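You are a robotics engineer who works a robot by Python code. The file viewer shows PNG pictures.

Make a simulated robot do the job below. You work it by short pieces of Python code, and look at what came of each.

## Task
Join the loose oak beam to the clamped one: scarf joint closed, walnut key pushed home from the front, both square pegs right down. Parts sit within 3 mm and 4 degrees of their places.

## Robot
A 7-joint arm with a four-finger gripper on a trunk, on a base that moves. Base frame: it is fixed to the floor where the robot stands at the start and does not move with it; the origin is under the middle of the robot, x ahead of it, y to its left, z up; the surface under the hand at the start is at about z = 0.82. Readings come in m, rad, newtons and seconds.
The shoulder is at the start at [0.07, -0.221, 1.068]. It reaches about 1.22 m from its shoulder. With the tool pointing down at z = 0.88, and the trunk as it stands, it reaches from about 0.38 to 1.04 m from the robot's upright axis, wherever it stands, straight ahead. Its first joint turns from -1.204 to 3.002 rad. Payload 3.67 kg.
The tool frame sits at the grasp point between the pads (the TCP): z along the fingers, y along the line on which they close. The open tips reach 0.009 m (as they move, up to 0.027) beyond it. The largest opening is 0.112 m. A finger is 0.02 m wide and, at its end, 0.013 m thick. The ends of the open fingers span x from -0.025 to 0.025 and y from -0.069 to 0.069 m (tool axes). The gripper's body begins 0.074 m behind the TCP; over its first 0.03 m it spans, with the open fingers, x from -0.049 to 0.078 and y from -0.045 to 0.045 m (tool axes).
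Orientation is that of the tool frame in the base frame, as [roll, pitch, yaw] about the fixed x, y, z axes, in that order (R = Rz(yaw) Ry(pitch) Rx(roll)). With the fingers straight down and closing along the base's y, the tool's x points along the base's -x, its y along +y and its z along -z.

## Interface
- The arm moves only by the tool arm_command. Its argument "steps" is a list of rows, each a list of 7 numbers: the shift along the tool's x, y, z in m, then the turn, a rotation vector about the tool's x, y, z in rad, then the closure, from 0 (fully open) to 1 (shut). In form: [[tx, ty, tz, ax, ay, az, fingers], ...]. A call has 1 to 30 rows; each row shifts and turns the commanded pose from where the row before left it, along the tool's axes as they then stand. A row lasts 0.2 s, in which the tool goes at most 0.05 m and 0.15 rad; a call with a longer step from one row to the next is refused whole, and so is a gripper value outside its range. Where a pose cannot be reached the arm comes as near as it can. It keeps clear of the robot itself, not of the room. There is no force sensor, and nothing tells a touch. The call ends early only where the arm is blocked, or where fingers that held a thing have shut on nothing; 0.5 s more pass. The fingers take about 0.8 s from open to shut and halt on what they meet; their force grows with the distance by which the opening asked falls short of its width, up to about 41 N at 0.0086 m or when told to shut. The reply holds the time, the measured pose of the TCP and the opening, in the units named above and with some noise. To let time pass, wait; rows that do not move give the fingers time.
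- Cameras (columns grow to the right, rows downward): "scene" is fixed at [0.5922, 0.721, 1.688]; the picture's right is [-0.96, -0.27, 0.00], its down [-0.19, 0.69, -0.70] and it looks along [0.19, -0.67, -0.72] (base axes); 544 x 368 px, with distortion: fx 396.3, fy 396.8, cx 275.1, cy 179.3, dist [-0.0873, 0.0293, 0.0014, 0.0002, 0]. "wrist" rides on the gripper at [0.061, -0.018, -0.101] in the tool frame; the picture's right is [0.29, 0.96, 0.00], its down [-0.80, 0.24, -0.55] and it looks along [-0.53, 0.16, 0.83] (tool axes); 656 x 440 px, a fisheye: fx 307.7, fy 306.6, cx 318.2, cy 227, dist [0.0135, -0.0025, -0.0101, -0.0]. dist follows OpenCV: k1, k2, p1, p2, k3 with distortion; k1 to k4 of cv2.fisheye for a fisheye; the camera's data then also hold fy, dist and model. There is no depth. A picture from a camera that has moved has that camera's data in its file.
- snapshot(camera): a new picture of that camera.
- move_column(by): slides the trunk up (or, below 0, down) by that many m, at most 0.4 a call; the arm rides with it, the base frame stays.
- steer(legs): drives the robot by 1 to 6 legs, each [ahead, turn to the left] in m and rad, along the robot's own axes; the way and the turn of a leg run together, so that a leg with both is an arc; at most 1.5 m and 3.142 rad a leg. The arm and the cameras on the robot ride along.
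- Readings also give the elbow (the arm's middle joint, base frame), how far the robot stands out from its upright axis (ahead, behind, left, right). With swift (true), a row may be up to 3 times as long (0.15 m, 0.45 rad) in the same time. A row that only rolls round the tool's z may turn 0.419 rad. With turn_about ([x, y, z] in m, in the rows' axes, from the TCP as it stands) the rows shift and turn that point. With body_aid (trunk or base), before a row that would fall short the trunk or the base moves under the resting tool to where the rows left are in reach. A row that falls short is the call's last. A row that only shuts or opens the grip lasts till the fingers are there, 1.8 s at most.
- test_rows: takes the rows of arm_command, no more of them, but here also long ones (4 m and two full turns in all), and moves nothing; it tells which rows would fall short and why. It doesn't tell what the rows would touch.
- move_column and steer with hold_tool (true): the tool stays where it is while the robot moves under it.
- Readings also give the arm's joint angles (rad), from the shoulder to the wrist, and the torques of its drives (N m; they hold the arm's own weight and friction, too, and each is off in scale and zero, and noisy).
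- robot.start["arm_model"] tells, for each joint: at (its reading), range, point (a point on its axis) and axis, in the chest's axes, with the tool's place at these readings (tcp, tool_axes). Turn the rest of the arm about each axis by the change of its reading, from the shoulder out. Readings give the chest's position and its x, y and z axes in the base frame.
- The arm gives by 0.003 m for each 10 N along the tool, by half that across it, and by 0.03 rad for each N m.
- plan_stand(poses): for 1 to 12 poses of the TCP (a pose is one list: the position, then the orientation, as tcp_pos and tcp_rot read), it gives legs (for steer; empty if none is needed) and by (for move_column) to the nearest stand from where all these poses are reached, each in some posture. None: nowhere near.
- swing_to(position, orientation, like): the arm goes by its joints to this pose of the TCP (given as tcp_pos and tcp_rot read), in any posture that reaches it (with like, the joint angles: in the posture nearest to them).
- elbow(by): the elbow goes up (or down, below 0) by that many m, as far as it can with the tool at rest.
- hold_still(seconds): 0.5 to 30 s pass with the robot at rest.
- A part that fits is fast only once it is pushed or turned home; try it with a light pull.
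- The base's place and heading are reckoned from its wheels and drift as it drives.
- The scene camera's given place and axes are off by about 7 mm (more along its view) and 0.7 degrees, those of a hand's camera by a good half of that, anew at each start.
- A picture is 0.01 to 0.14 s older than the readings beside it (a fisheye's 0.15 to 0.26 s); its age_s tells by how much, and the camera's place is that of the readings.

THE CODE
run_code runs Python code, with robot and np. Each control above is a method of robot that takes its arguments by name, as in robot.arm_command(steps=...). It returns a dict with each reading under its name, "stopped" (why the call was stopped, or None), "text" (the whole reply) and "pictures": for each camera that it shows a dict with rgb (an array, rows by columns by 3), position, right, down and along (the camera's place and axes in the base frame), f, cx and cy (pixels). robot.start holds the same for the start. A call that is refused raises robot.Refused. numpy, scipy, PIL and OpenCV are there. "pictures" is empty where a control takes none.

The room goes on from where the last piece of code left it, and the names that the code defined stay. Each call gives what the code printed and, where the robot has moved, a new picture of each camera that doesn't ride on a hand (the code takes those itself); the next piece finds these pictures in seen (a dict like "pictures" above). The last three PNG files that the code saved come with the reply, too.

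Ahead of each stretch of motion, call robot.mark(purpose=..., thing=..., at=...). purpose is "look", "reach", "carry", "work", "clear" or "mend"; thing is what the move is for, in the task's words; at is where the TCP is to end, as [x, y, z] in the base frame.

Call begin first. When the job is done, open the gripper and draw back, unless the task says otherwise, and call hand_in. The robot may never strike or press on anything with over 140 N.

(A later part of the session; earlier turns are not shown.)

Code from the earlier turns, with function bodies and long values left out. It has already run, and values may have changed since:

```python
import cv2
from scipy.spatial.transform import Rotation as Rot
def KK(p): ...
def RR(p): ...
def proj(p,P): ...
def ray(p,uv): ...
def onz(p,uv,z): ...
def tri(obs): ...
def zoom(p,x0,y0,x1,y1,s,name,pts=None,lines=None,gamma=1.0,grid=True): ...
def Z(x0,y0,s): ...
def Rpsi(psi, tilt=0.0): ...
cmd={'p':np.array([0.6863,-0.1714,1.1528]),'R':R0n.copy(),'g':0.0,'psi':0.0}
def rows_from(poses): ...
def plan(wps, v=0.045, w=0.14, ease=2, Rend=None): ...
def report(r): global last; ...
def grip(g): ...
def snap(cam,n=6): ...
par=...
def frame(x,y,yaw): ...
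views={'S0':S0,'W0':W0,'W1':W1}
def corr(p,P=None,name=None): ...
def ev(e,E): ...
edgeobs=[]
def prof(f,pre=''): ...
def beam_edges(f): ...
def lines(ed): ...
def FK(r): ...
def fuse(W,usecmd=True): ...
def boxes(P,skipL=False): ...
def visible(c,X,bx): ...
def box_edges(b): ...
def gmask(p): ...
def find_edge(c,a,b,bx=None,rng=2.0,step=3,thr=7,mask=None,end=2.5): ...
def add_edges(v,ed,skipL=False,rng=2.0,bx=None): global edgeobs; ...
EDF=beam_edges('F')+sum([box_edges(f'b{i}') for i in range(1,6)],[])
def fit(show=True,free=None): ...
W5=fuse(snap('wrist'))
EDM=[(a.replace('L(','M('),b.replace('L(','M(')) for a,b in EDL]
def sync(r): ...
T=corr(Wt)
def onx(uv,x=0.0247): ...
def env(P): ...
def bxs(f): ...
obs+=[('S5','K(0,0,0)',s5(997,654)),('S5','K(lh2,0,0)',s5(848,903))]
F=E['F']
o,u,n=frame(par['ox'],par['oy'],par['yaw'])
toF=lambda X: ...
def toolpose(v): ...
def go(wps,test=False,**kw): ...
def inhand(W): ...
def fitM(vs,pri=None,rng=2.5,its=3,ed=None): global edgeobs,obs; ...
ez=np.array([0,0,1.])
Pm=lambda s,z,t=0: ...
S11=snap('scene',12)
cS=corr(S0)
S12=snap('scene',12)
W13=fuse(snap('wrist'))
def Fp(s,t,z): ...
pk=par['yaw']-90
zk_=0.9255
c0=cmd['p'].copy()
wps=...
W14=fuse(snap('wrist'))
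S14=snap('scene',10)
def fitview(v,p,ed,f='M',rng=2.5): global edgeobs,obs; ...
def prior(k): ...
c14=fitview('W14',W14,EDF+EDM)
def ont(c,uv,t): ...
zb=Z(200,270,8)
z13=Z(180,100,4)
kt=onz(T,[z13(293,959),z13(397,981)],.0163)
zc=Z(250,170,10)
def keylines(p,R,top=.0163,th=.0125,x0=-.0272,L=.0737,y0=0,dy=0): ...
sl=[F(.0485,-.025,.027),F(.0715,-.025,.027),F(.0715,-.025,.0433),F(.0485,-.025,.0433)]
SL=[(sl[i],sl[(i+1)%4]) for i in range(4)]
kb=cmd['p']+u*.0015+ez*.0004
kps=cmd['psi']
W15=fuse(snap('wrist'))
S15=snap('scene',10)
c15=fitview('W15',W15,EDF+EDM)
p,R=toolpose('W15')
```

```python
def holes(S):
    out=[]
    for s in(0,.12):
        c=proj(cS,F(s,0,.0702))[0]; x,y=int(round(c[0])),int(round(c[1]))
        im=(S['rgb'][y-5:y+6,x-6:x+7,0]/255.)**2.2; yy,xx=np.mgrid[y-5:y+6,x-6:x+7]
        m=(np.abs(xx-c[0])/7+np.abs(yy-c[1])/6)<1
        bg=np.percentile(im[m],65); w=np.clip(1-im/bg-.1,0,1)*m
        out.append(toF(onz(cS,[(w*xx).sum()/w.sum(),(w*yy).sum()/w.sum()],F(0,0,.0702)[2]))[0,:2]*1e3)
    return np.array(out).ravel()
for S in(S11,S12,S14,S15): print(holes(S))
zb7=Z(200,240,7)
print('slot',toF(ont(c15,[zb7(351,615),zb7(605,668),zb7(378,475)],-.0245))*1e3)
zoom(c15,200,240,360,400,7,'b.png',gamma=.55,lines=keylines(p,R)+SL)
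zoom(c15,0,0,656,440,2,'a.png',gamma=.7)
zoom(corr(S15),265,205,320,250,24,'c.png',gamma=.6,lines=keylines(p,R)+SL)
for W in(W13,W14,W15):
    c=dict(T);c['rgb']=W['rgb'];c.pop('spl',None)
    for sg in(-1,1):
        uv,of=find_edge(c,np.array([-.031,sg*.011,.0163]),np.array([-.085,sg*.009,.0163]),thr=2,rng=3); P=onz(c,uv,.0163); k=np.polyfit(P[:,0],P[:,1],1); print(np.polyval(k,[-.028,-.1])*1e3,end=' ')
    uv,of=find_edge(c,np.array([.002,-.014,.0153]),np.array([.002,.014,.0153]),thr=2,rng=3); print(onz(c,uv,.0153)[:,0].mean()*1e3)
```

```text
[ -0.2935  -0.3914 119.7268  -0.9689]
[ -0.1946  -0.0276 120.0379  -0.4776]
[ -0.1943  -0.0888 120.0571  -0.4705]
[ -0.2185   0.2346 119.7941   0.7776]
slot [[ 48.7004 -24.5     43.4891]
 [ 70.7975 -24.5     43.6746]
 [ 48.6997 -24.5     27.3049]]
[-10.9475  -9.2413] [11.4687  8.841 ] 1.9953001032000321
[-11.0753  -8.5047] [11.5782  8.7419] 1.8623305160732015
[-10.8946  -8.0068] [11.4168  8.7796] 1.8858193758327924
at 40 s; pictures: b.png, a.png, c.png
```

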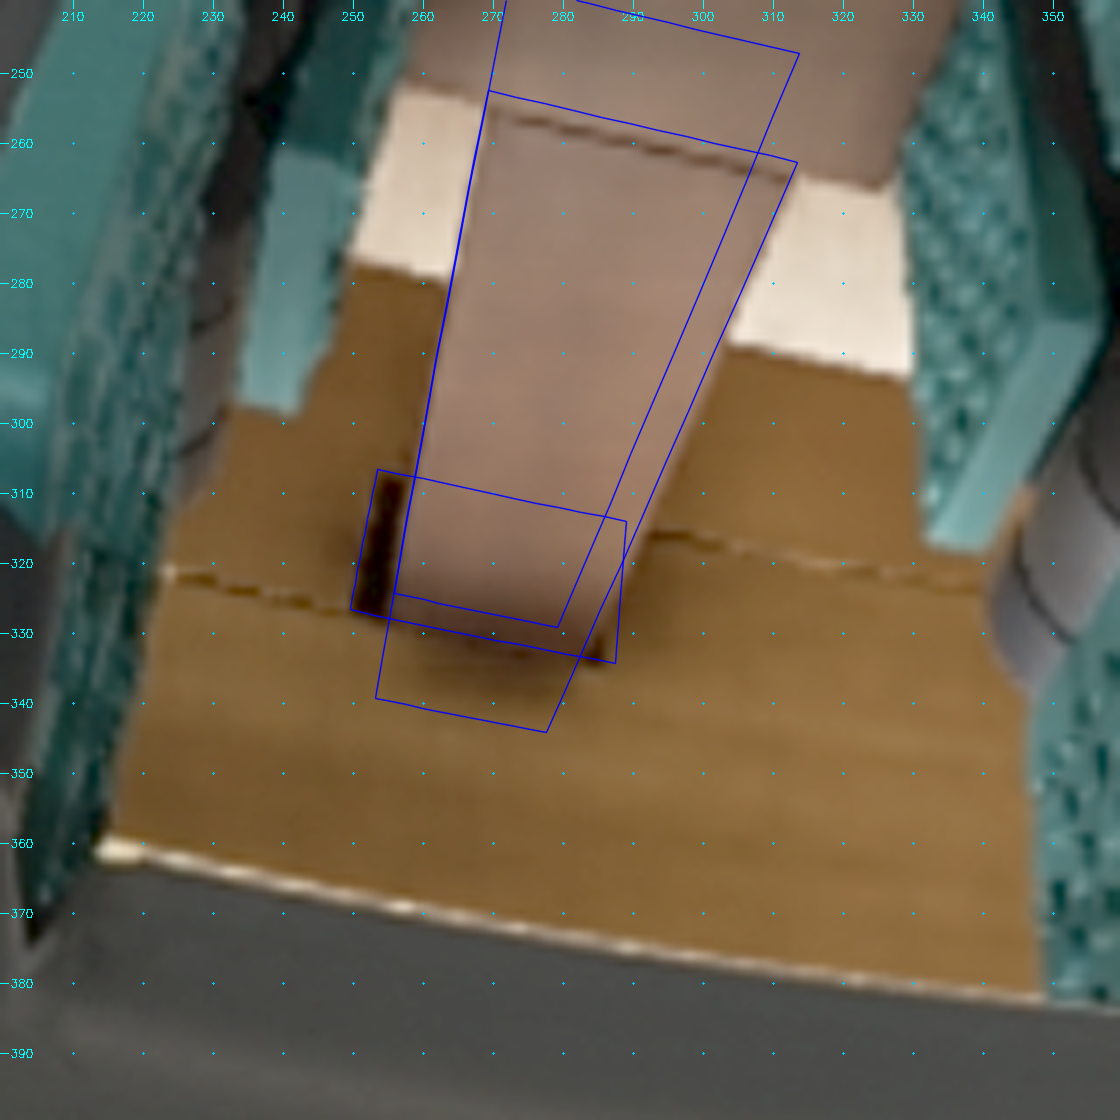

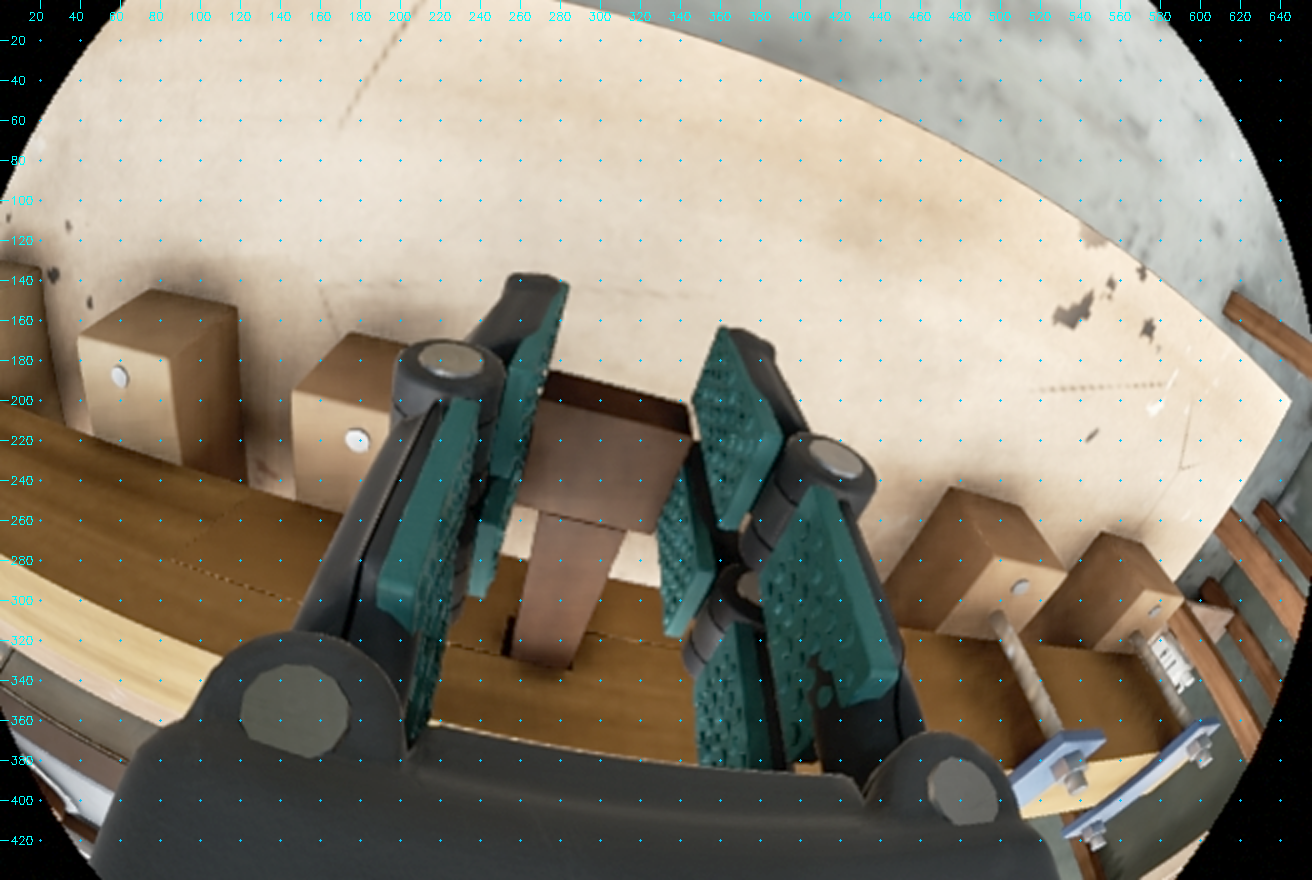

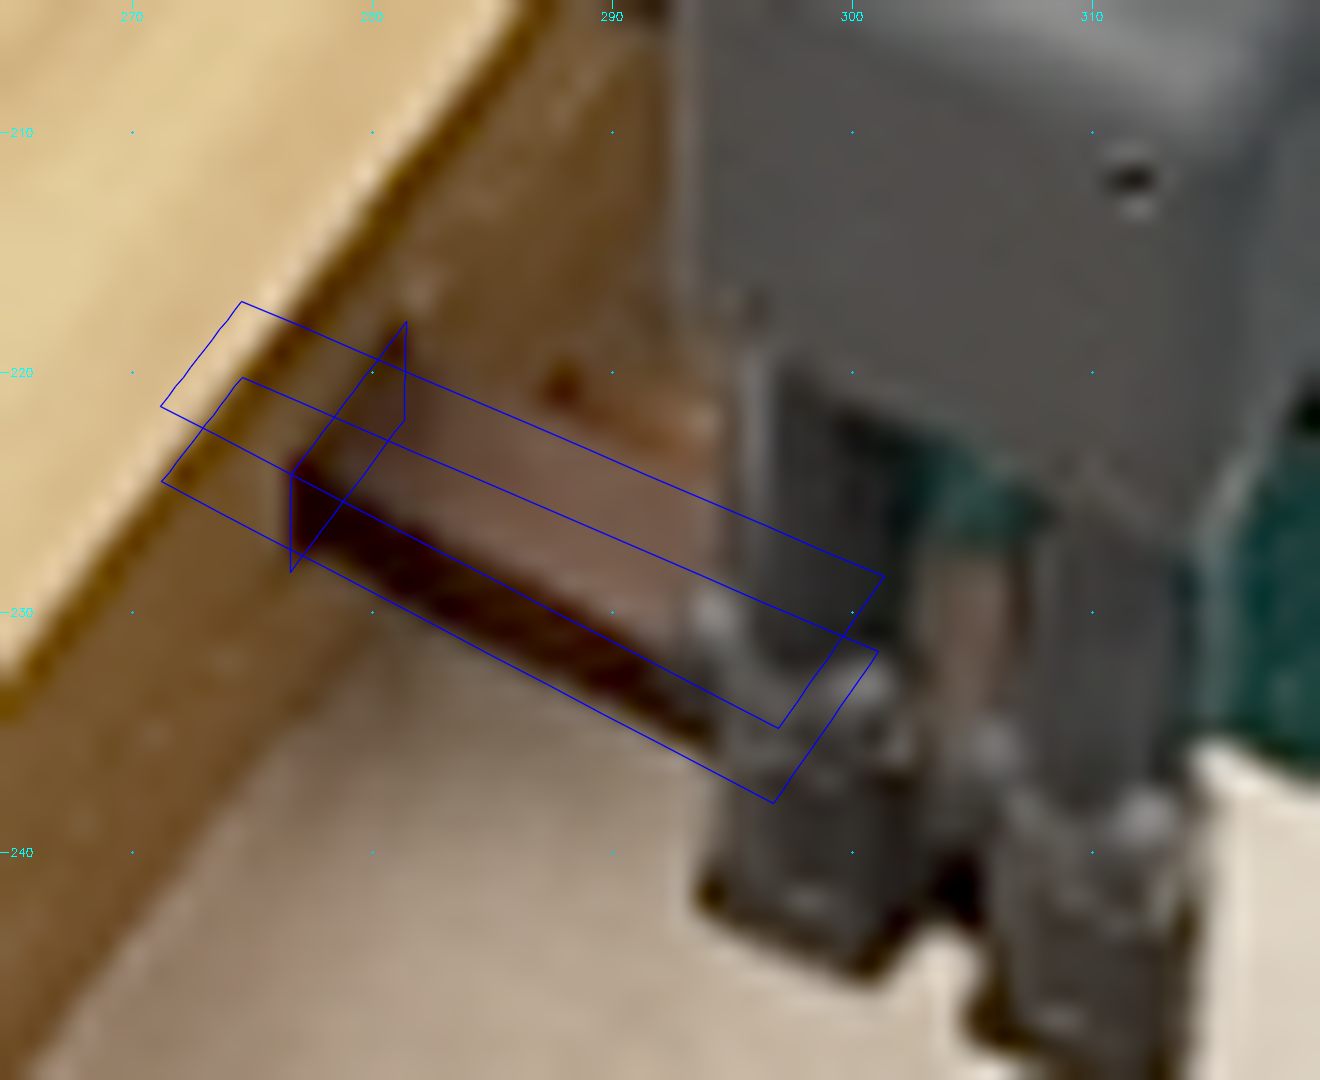

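```python
kb2=kb-u*.0015-ez*.001
r=go([list(kb2+n*.033)+[kps,1],list(kb2+n*.077)+[kps,1]],v=.008,ease=2)
W16=fuse(snap('wrist')); S16=snap('scene',10)
print(holes(S16))
c16=fitview('W16',W16,EDF+EDM)
p,R=toolpose('W16');print('tool',toF(p)*1e3,Rot.from_matrix(R@Rpsi(pk).T).as_rotvec()*1e3,toF(cmd['p'])*1e3)
zoom(c16,0,0,656,440,2,'a.png',gamma=.7)
zoom(c16,200,220,380,400,6,'b.png',gamma=.55)
zoom(corr(S16),230,170,340,280,10,'c.png',gamma=.6)
```

```text
t 41.7 stopped None tcp [0.7094 0.1442 0.9228] err mm [-2.5  1.  -2.1] rot err mrad [-1.3  1.4  8.3] gap 0.0337
 q [2.164, 0.113, 0.97, 1.625, -0.932, -1.108, 1.436] tau [50.43, 3.99, 13.42, -10.09, 0.48, -0.16, -0.03] chest [-0.0003, 0.0002, 1.0668]
[  1.6109  -1.7157 119.8071   0.8291]
rms 0.7611199804438123 W16n0=-0.11(0.14), W16n1=-2.26(0.21), W16n2=-1.46(0.08), W16n3=-0.01(1.16), W16n4=3.26(0.49), W16n5=0.88(0.32)
333
tool [[ 59.3337 -63.715   56.0138]] [3.446  0.5342 2.2597] [[ 60.     -60.      56.9937]]
at 42 s; pictures: scene, a.png, b.png, c.png
```

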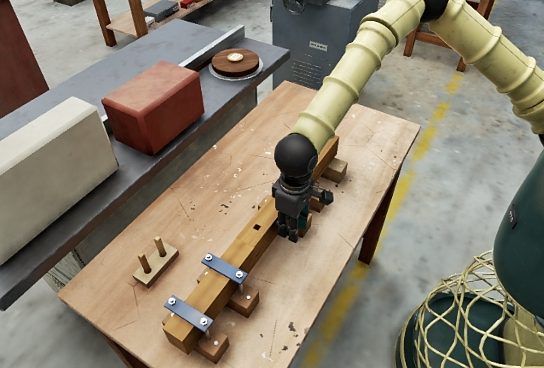

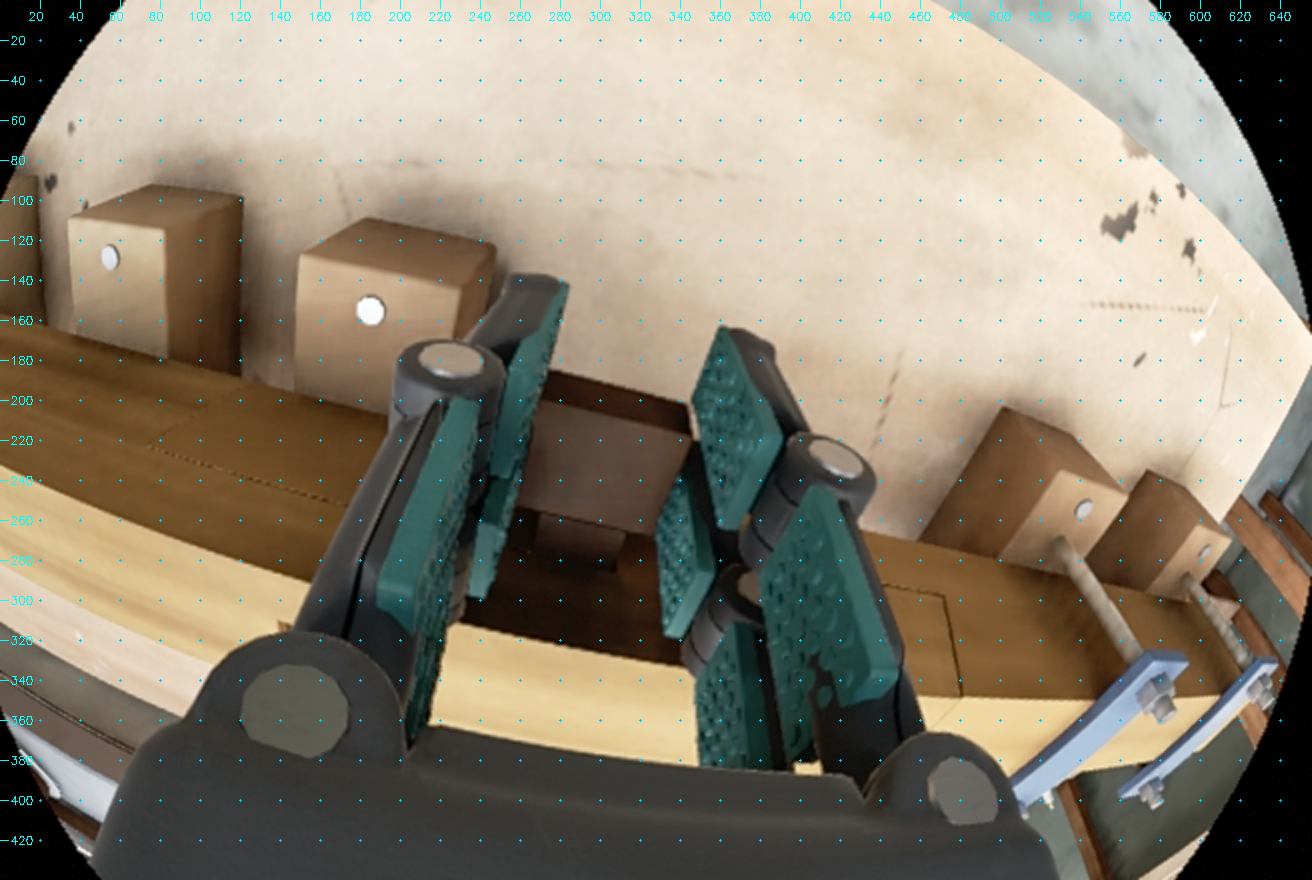

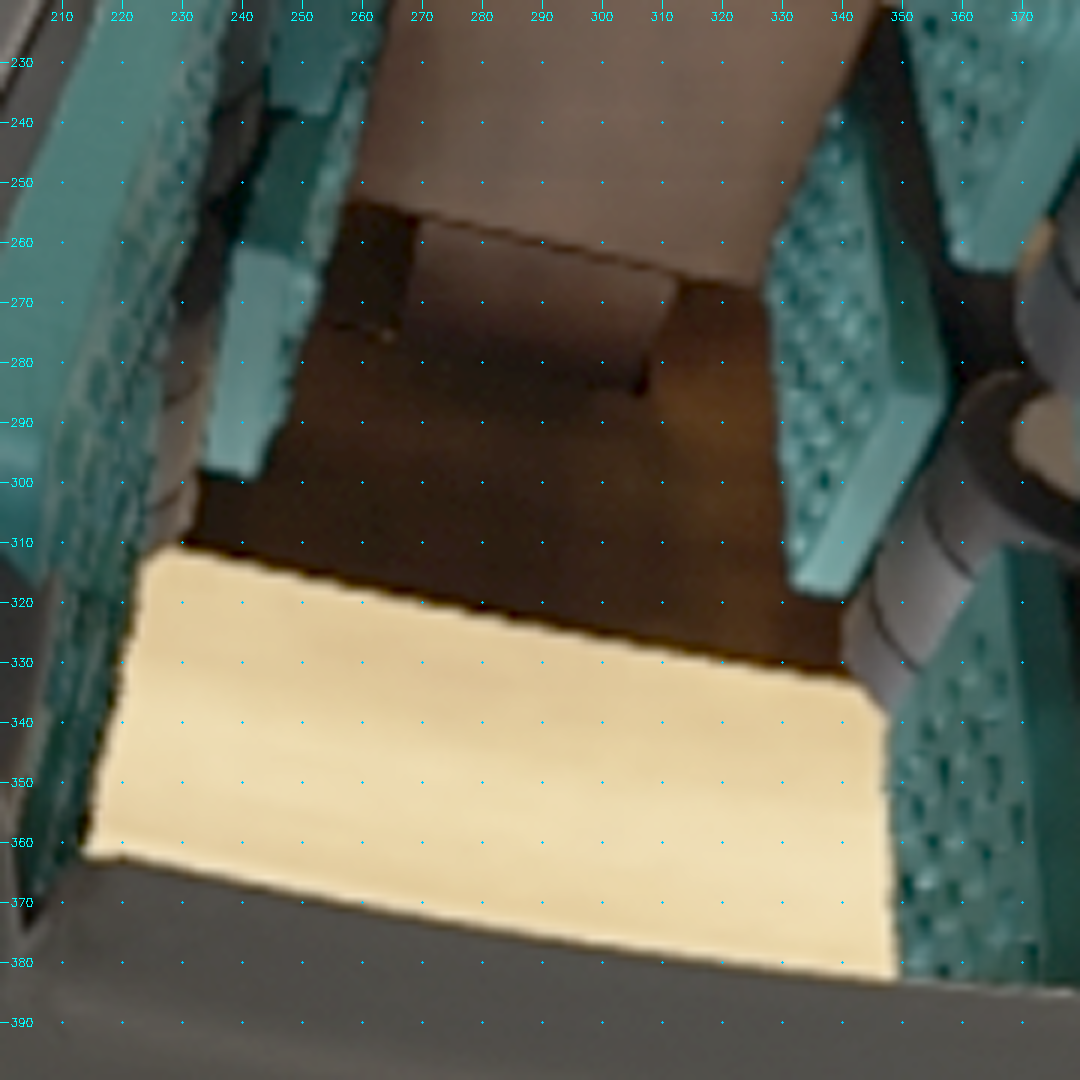

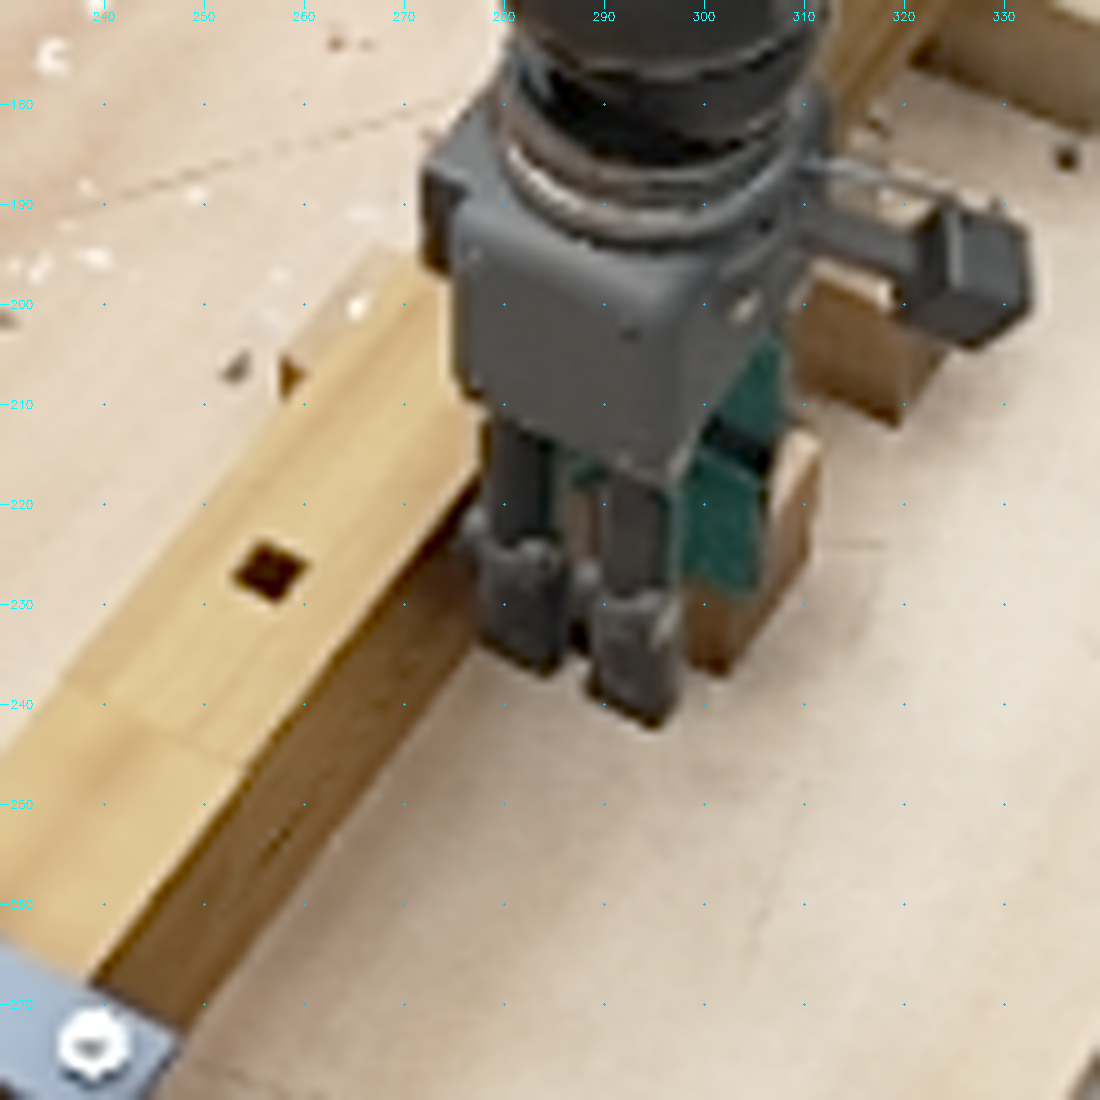

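```python
kb2=kb2+u*.0003+ez*.0003
r=go([list(kb2+n*.0895)+[kps,1]],v=.003,ease=1)
def keycheck(tag):
    W=fuse(snap('wrist'),False); S=snap('scene',10)
    print(holes(S))
    c=fitview(tag,W,EDF+EDM)
    p,R=toolpose(tag);print('tool',toF(p)*1e3,Rot.from_matrix(R@Rpsi(pk).T).as_rotvec()*1e3,toF(cmd['p'])*1e3)
    ct=dict(T);ct['rgb']=W['rgb'];ct.pop('spl',None)
    uv,of=find_edge(ct,np.array([.002,-.014,.0153]),np.array([.002,.014,.0153]),thr=1,rng=5); print('head rear x',np.median(onz(ct,uv,.0153)[:,0])*1e3)
    zoom(c,0,0,656,440,2,'a.png',gamma=.7)
    zoom(c,200,170,380,350,6,'b.png',gamma=.45)
    zoom(corr(S),230,170,340,280,10,'c.png',gamma=.6)
    return W,S
W17,S17=keycheck('W17')
```

```text
t 42.9 stopped None tcp [0.7205 0.1413 0.925 ] err mm [-3.5  1.2 -0.2] rot err mrad [0.1 6.2 1.3] gap 0.0337
 q [2.157, 0.11, 0.965, 1.599, -0.923, -1.119, 1.417] tau [52.34, 8.38, 11.68, -12.91, -0.7, 0.57, -0.15] chest [-0.0003, -0.0001, 1.0662]
[  0.4508  -0.0765 119.7887   1.0902]
rms 0.6235554605461943 W17n0=0.25(0.11), W17n1=-0.60(0.15), W17n2=0.63(0.06), W17n3=-2.36(0.85), W17n4=2.18(0.41), W17n5=1.83(0.22)
562
tool [[ 60.1417 -51.0291  56.3363]] [ 3.454   3.0631 -2.9734] [[ 60.3    -47.5     57.2937]]
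head rear x 1.9004058431472681
at 43 s; pictures: scene, a.png, b.png, c.png
```

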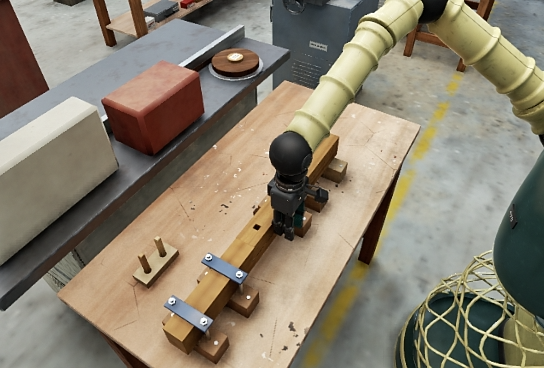

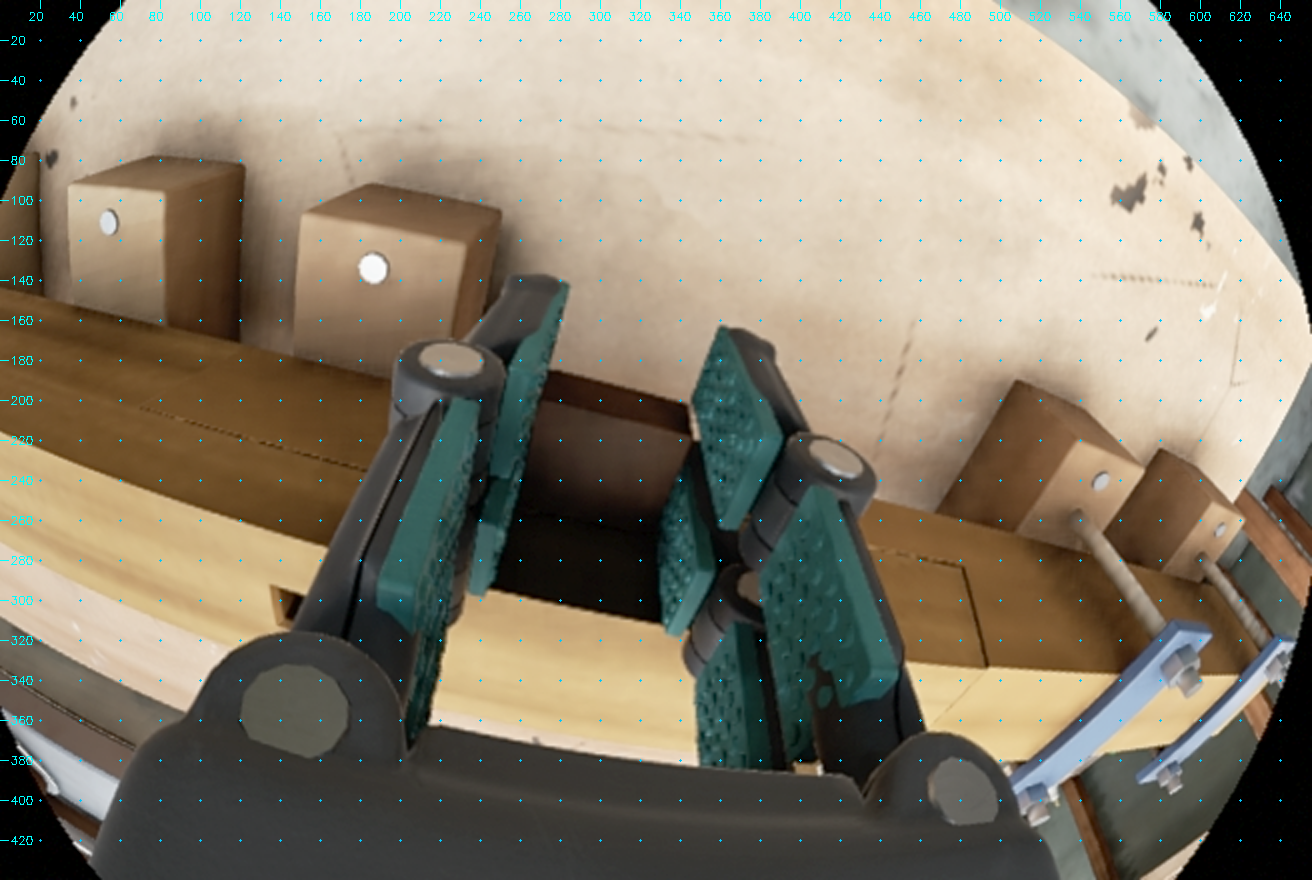

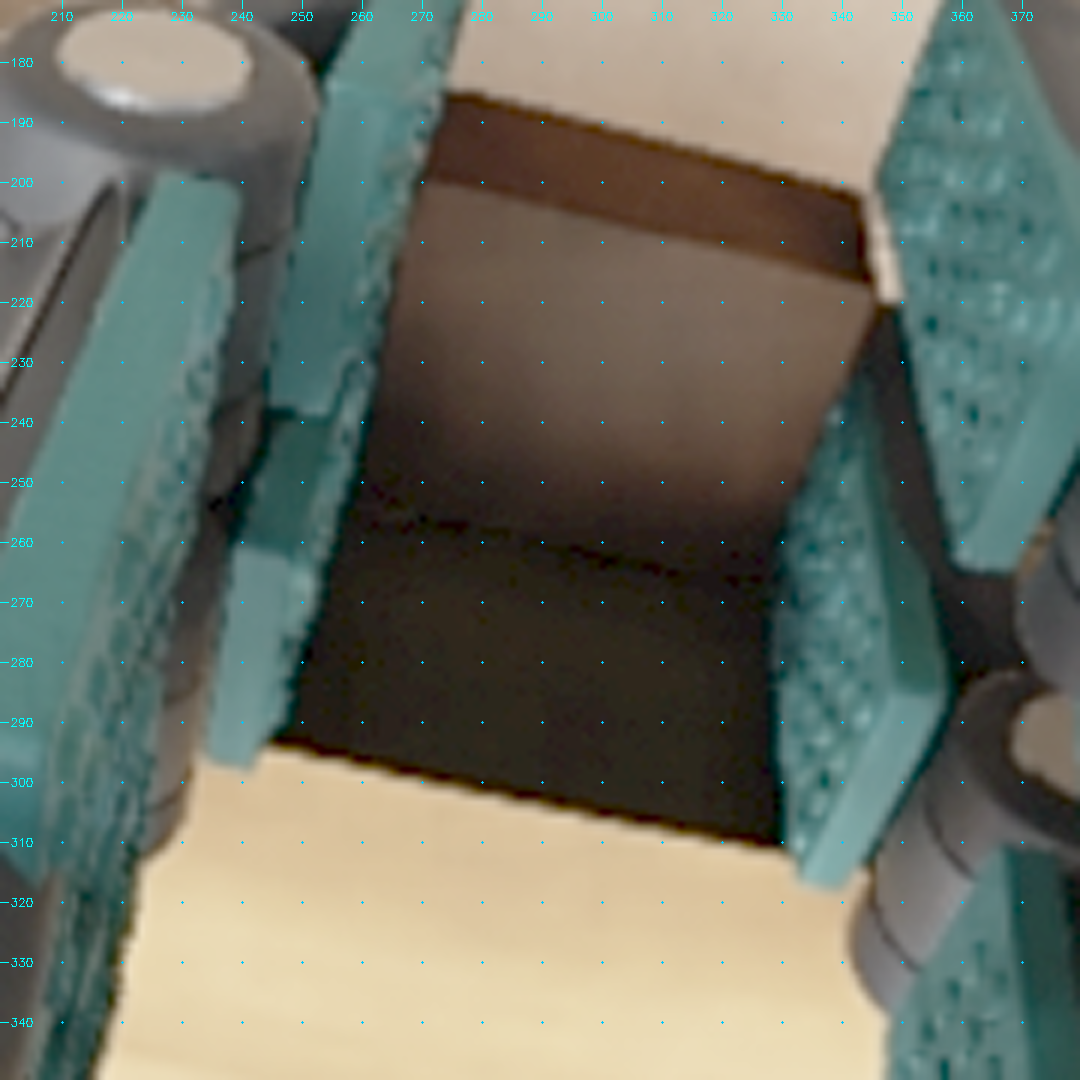

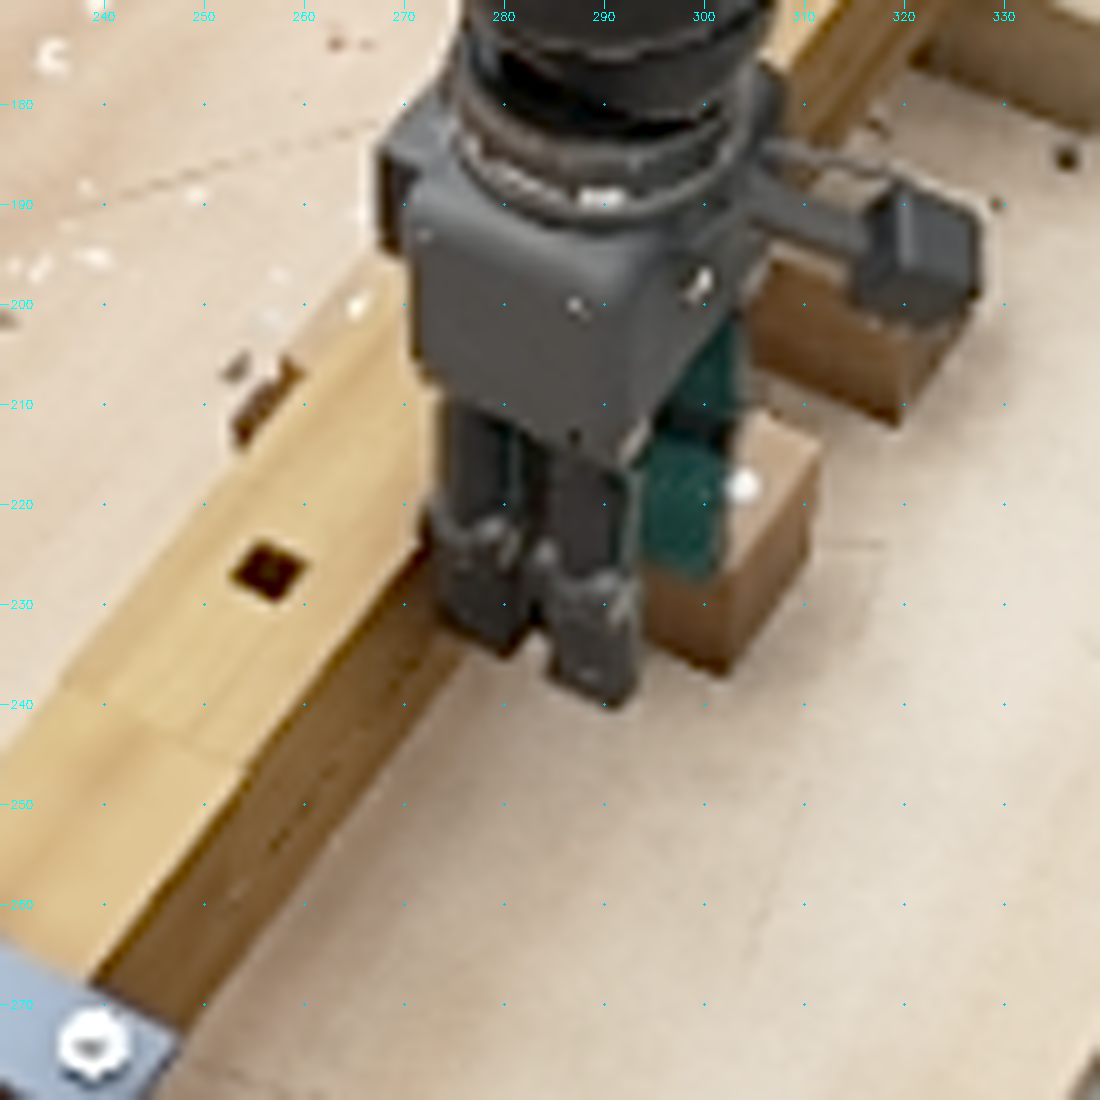

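```python
r=go([list(kb2+n*.0925)+[kps,1]],v=.002,ease=0)
W18,S18=keycheck('W18')
def shift(Wa,Wb,box):
    x0,y0,x1,y1=box; a_=cv2.cvtColor(Wa['rgb'],cv2.COLOR_RGB2GRAY).astype(np.float32);b_=cv2.cvtColor(Wb['rgb'],cv2.COLOR_RGB2GRAY).astype(np.float32)
    M=np.array([[1,0,x0],[0,1,y0]],np.float32); _,M=cv2.findTransformECC(a_[y0:y1,x0:x1],b_,M,cv2.MOTION_TRANSLATION); return M[:,2]-[x0,y0]
print(shift(W17,W18,(140,85,225,155)),shift(W17,W18,(495,185,580,250)),shift(W17,W18,(285,190,335,222)))
```

```text
t 43.6 stopped None tcp [0.7207 0.1414 0.925 ] err mm [-6.2  2.1 -0.2] rot err mrad [-2.3  8.9  0.3] gap 0.0337
 q [2.155, 0.108, 0.963, 1.593, -0.918, -1.122, 1.415] tau [53.9, 9.89, 10.17, -18.99, -2.42, 1.53, -0.33] chest [-0.0008, -0.0001, 1.0662]
[  0.1225   0.1774 119.8178   1.1228]
rms 0.6857078182425639 W18n0=-0.20(0.10), W18n1=-0.99(0.14), W18n2=0.97(0.06), W18n3=-1.83(0.82), W18n4=2.20(0.39), W18n5=3.16(0.21)
587
tool [[ 60.2466 -50.9119  56.3485]] [ 3.4257  6.6744 -5.5598] [[ 60.3    -44.5     57.2937]]
head rear x 1.9015136414404499
[-0.1294  0.4076] [ 0.1959 -0.2506] [-0.1071  0.0571]
at 44 s; pictures: scene, a.png, b.png, c.png
```

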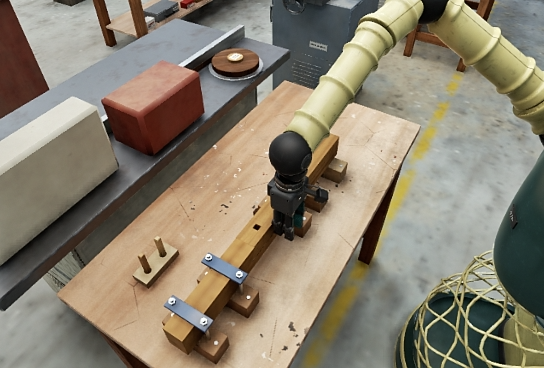

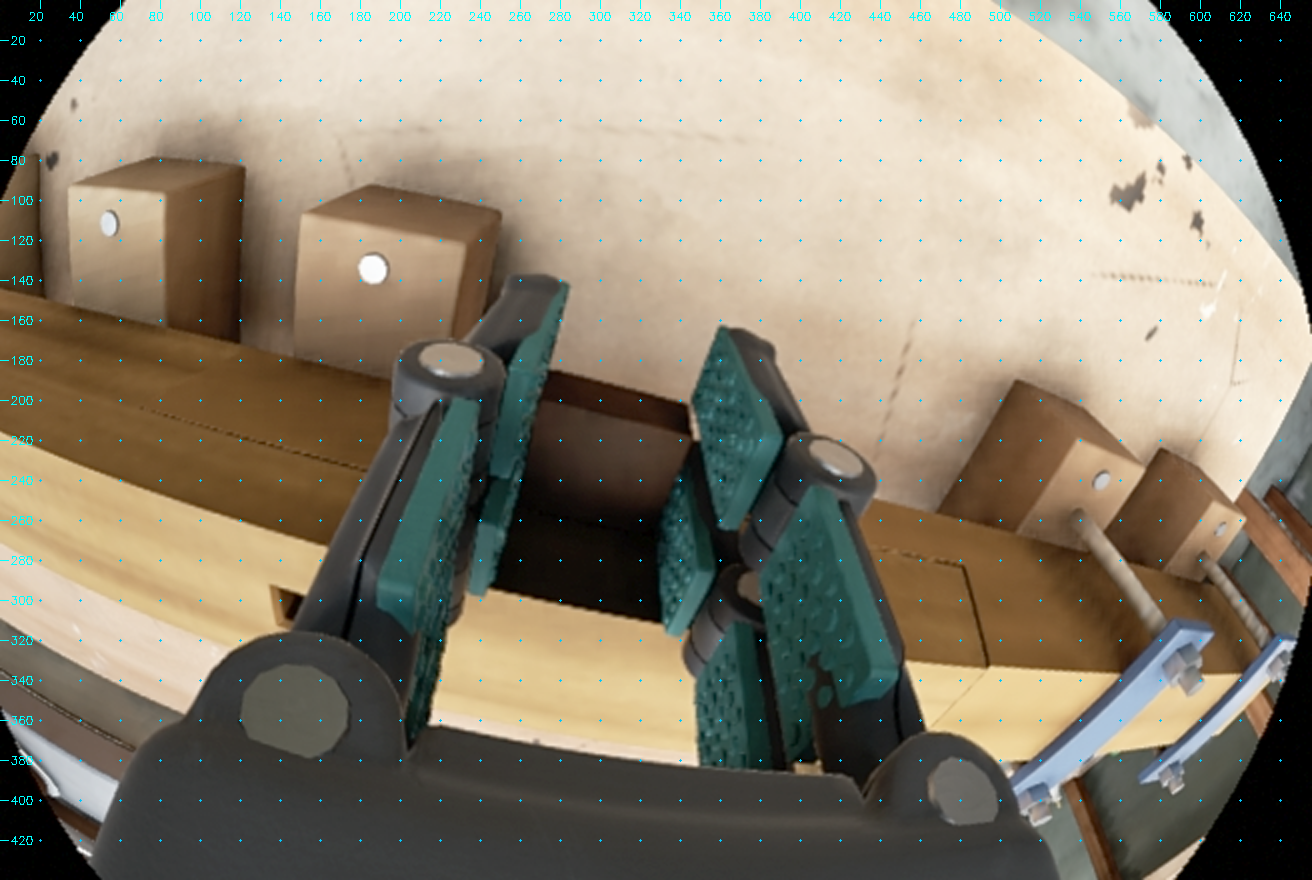

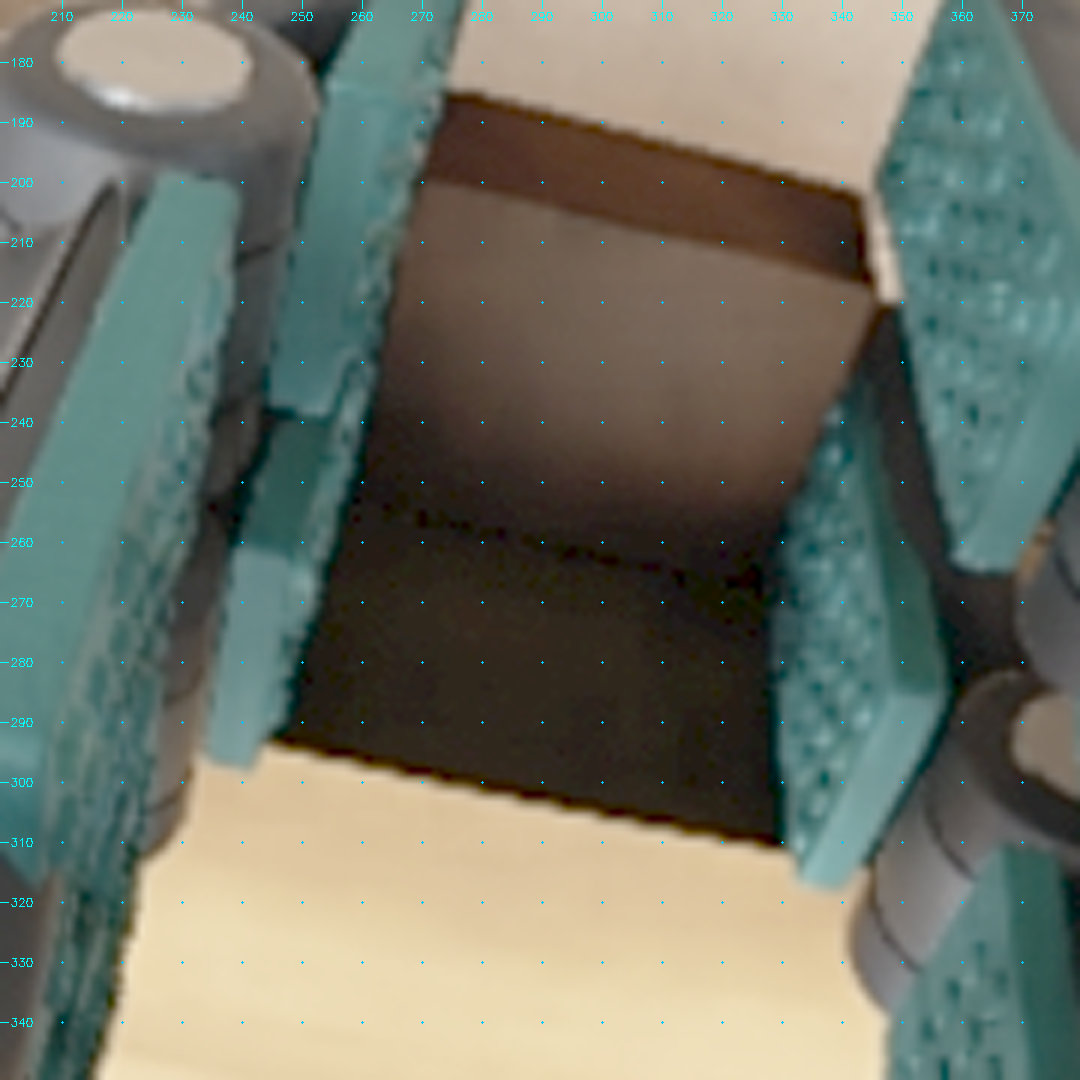

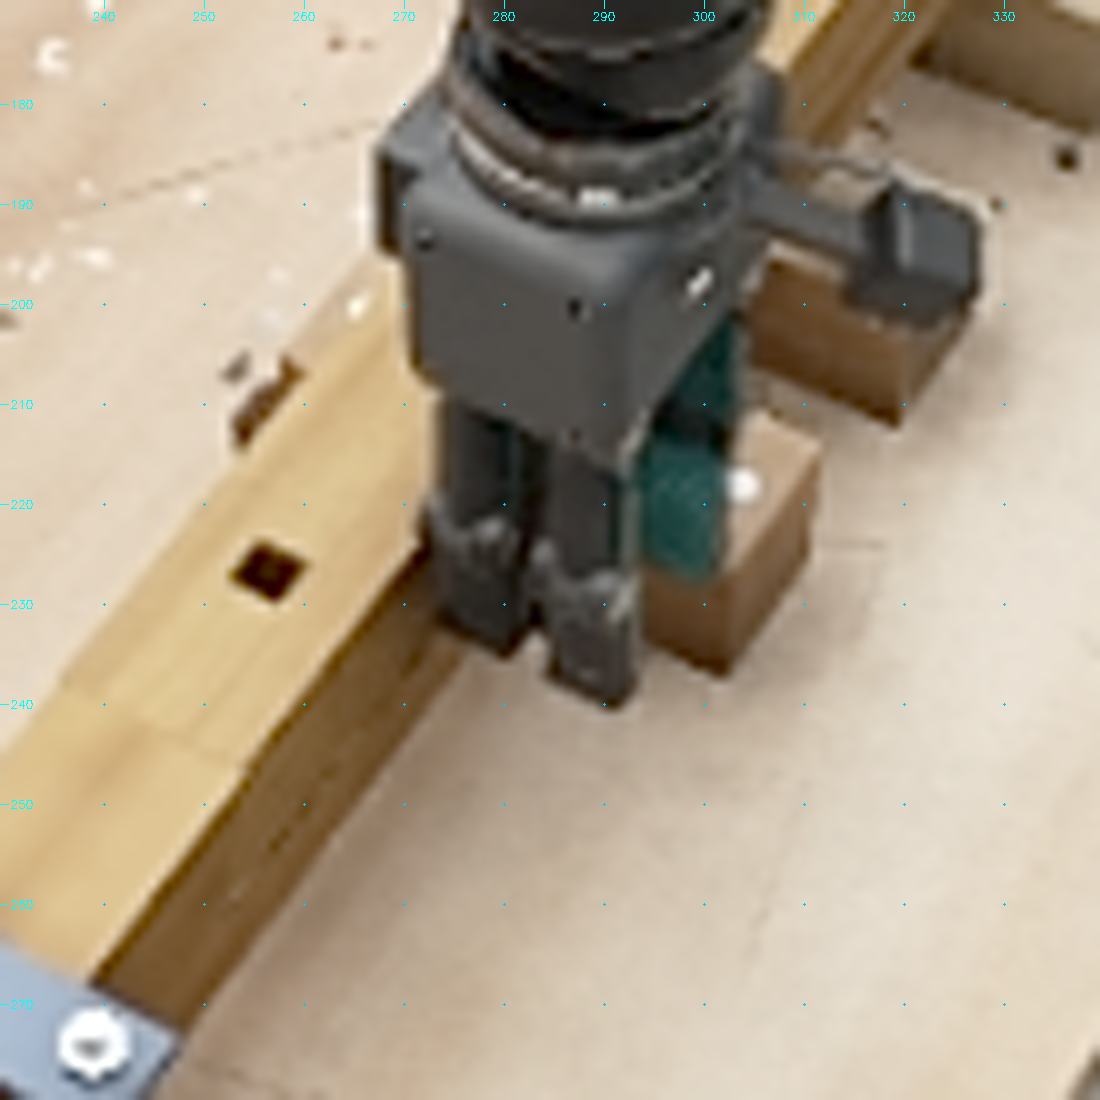

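```python
robot.mark(purpose='work',thing='walnut key',at=list(kb2+n*.0855))
r=go([list(kb2+n*.0855)+[kps,1]],v=.003,ease=0)
W19,S19=keycheck('W19')
print(shift(W17,W19,(140,85,225,155)),shift(W17,W19,(495,185,580,250)),shift(W17,W19,(285,190,335,222)))
zoom(corr(W5,par,'W5'),556,100,656,200,11,'c.png',gamma=.8)
```

```text
t 44.5 stopped None tcp [0.7205 0.1412 0.925 ] err mm [ 0.3 -0.  -0.2] rot err mrad [ 0.  -2.1  3.3] gap 0.0337
 q [2.162, 0.108, 0.962, 1.604, -0.923, -1.112, 1.421] tau [53.02, 4.71, 14.02, -9.05, 0.51, 0.23, -0.13] chest [0.0003, 0.0003, 1.0663]
[ -0.3461   0.0166 119.8092   1.0095]
rms 0.7217369123140212 W19n0=0.52(0.11), W19n1=0.65(0.15), W19n2=0.63(0.06), W19n3=2.13(0.85), W19n4=0.14(0.40), W19n5=5.39(0.22)
586
tool [[ 60.1939 -51.1321  56.1945]] [ 3.1158  1.6066 -5.2797] [[ 60.3    -51.5     57.2937]]
head rear x 1.9015136414404499
[-0.3375  0.3209] [ 0.238  -0.3519] [0.0062 0.1203]
at 45 s; pictures: scene, a.png, b.png, c.png
```

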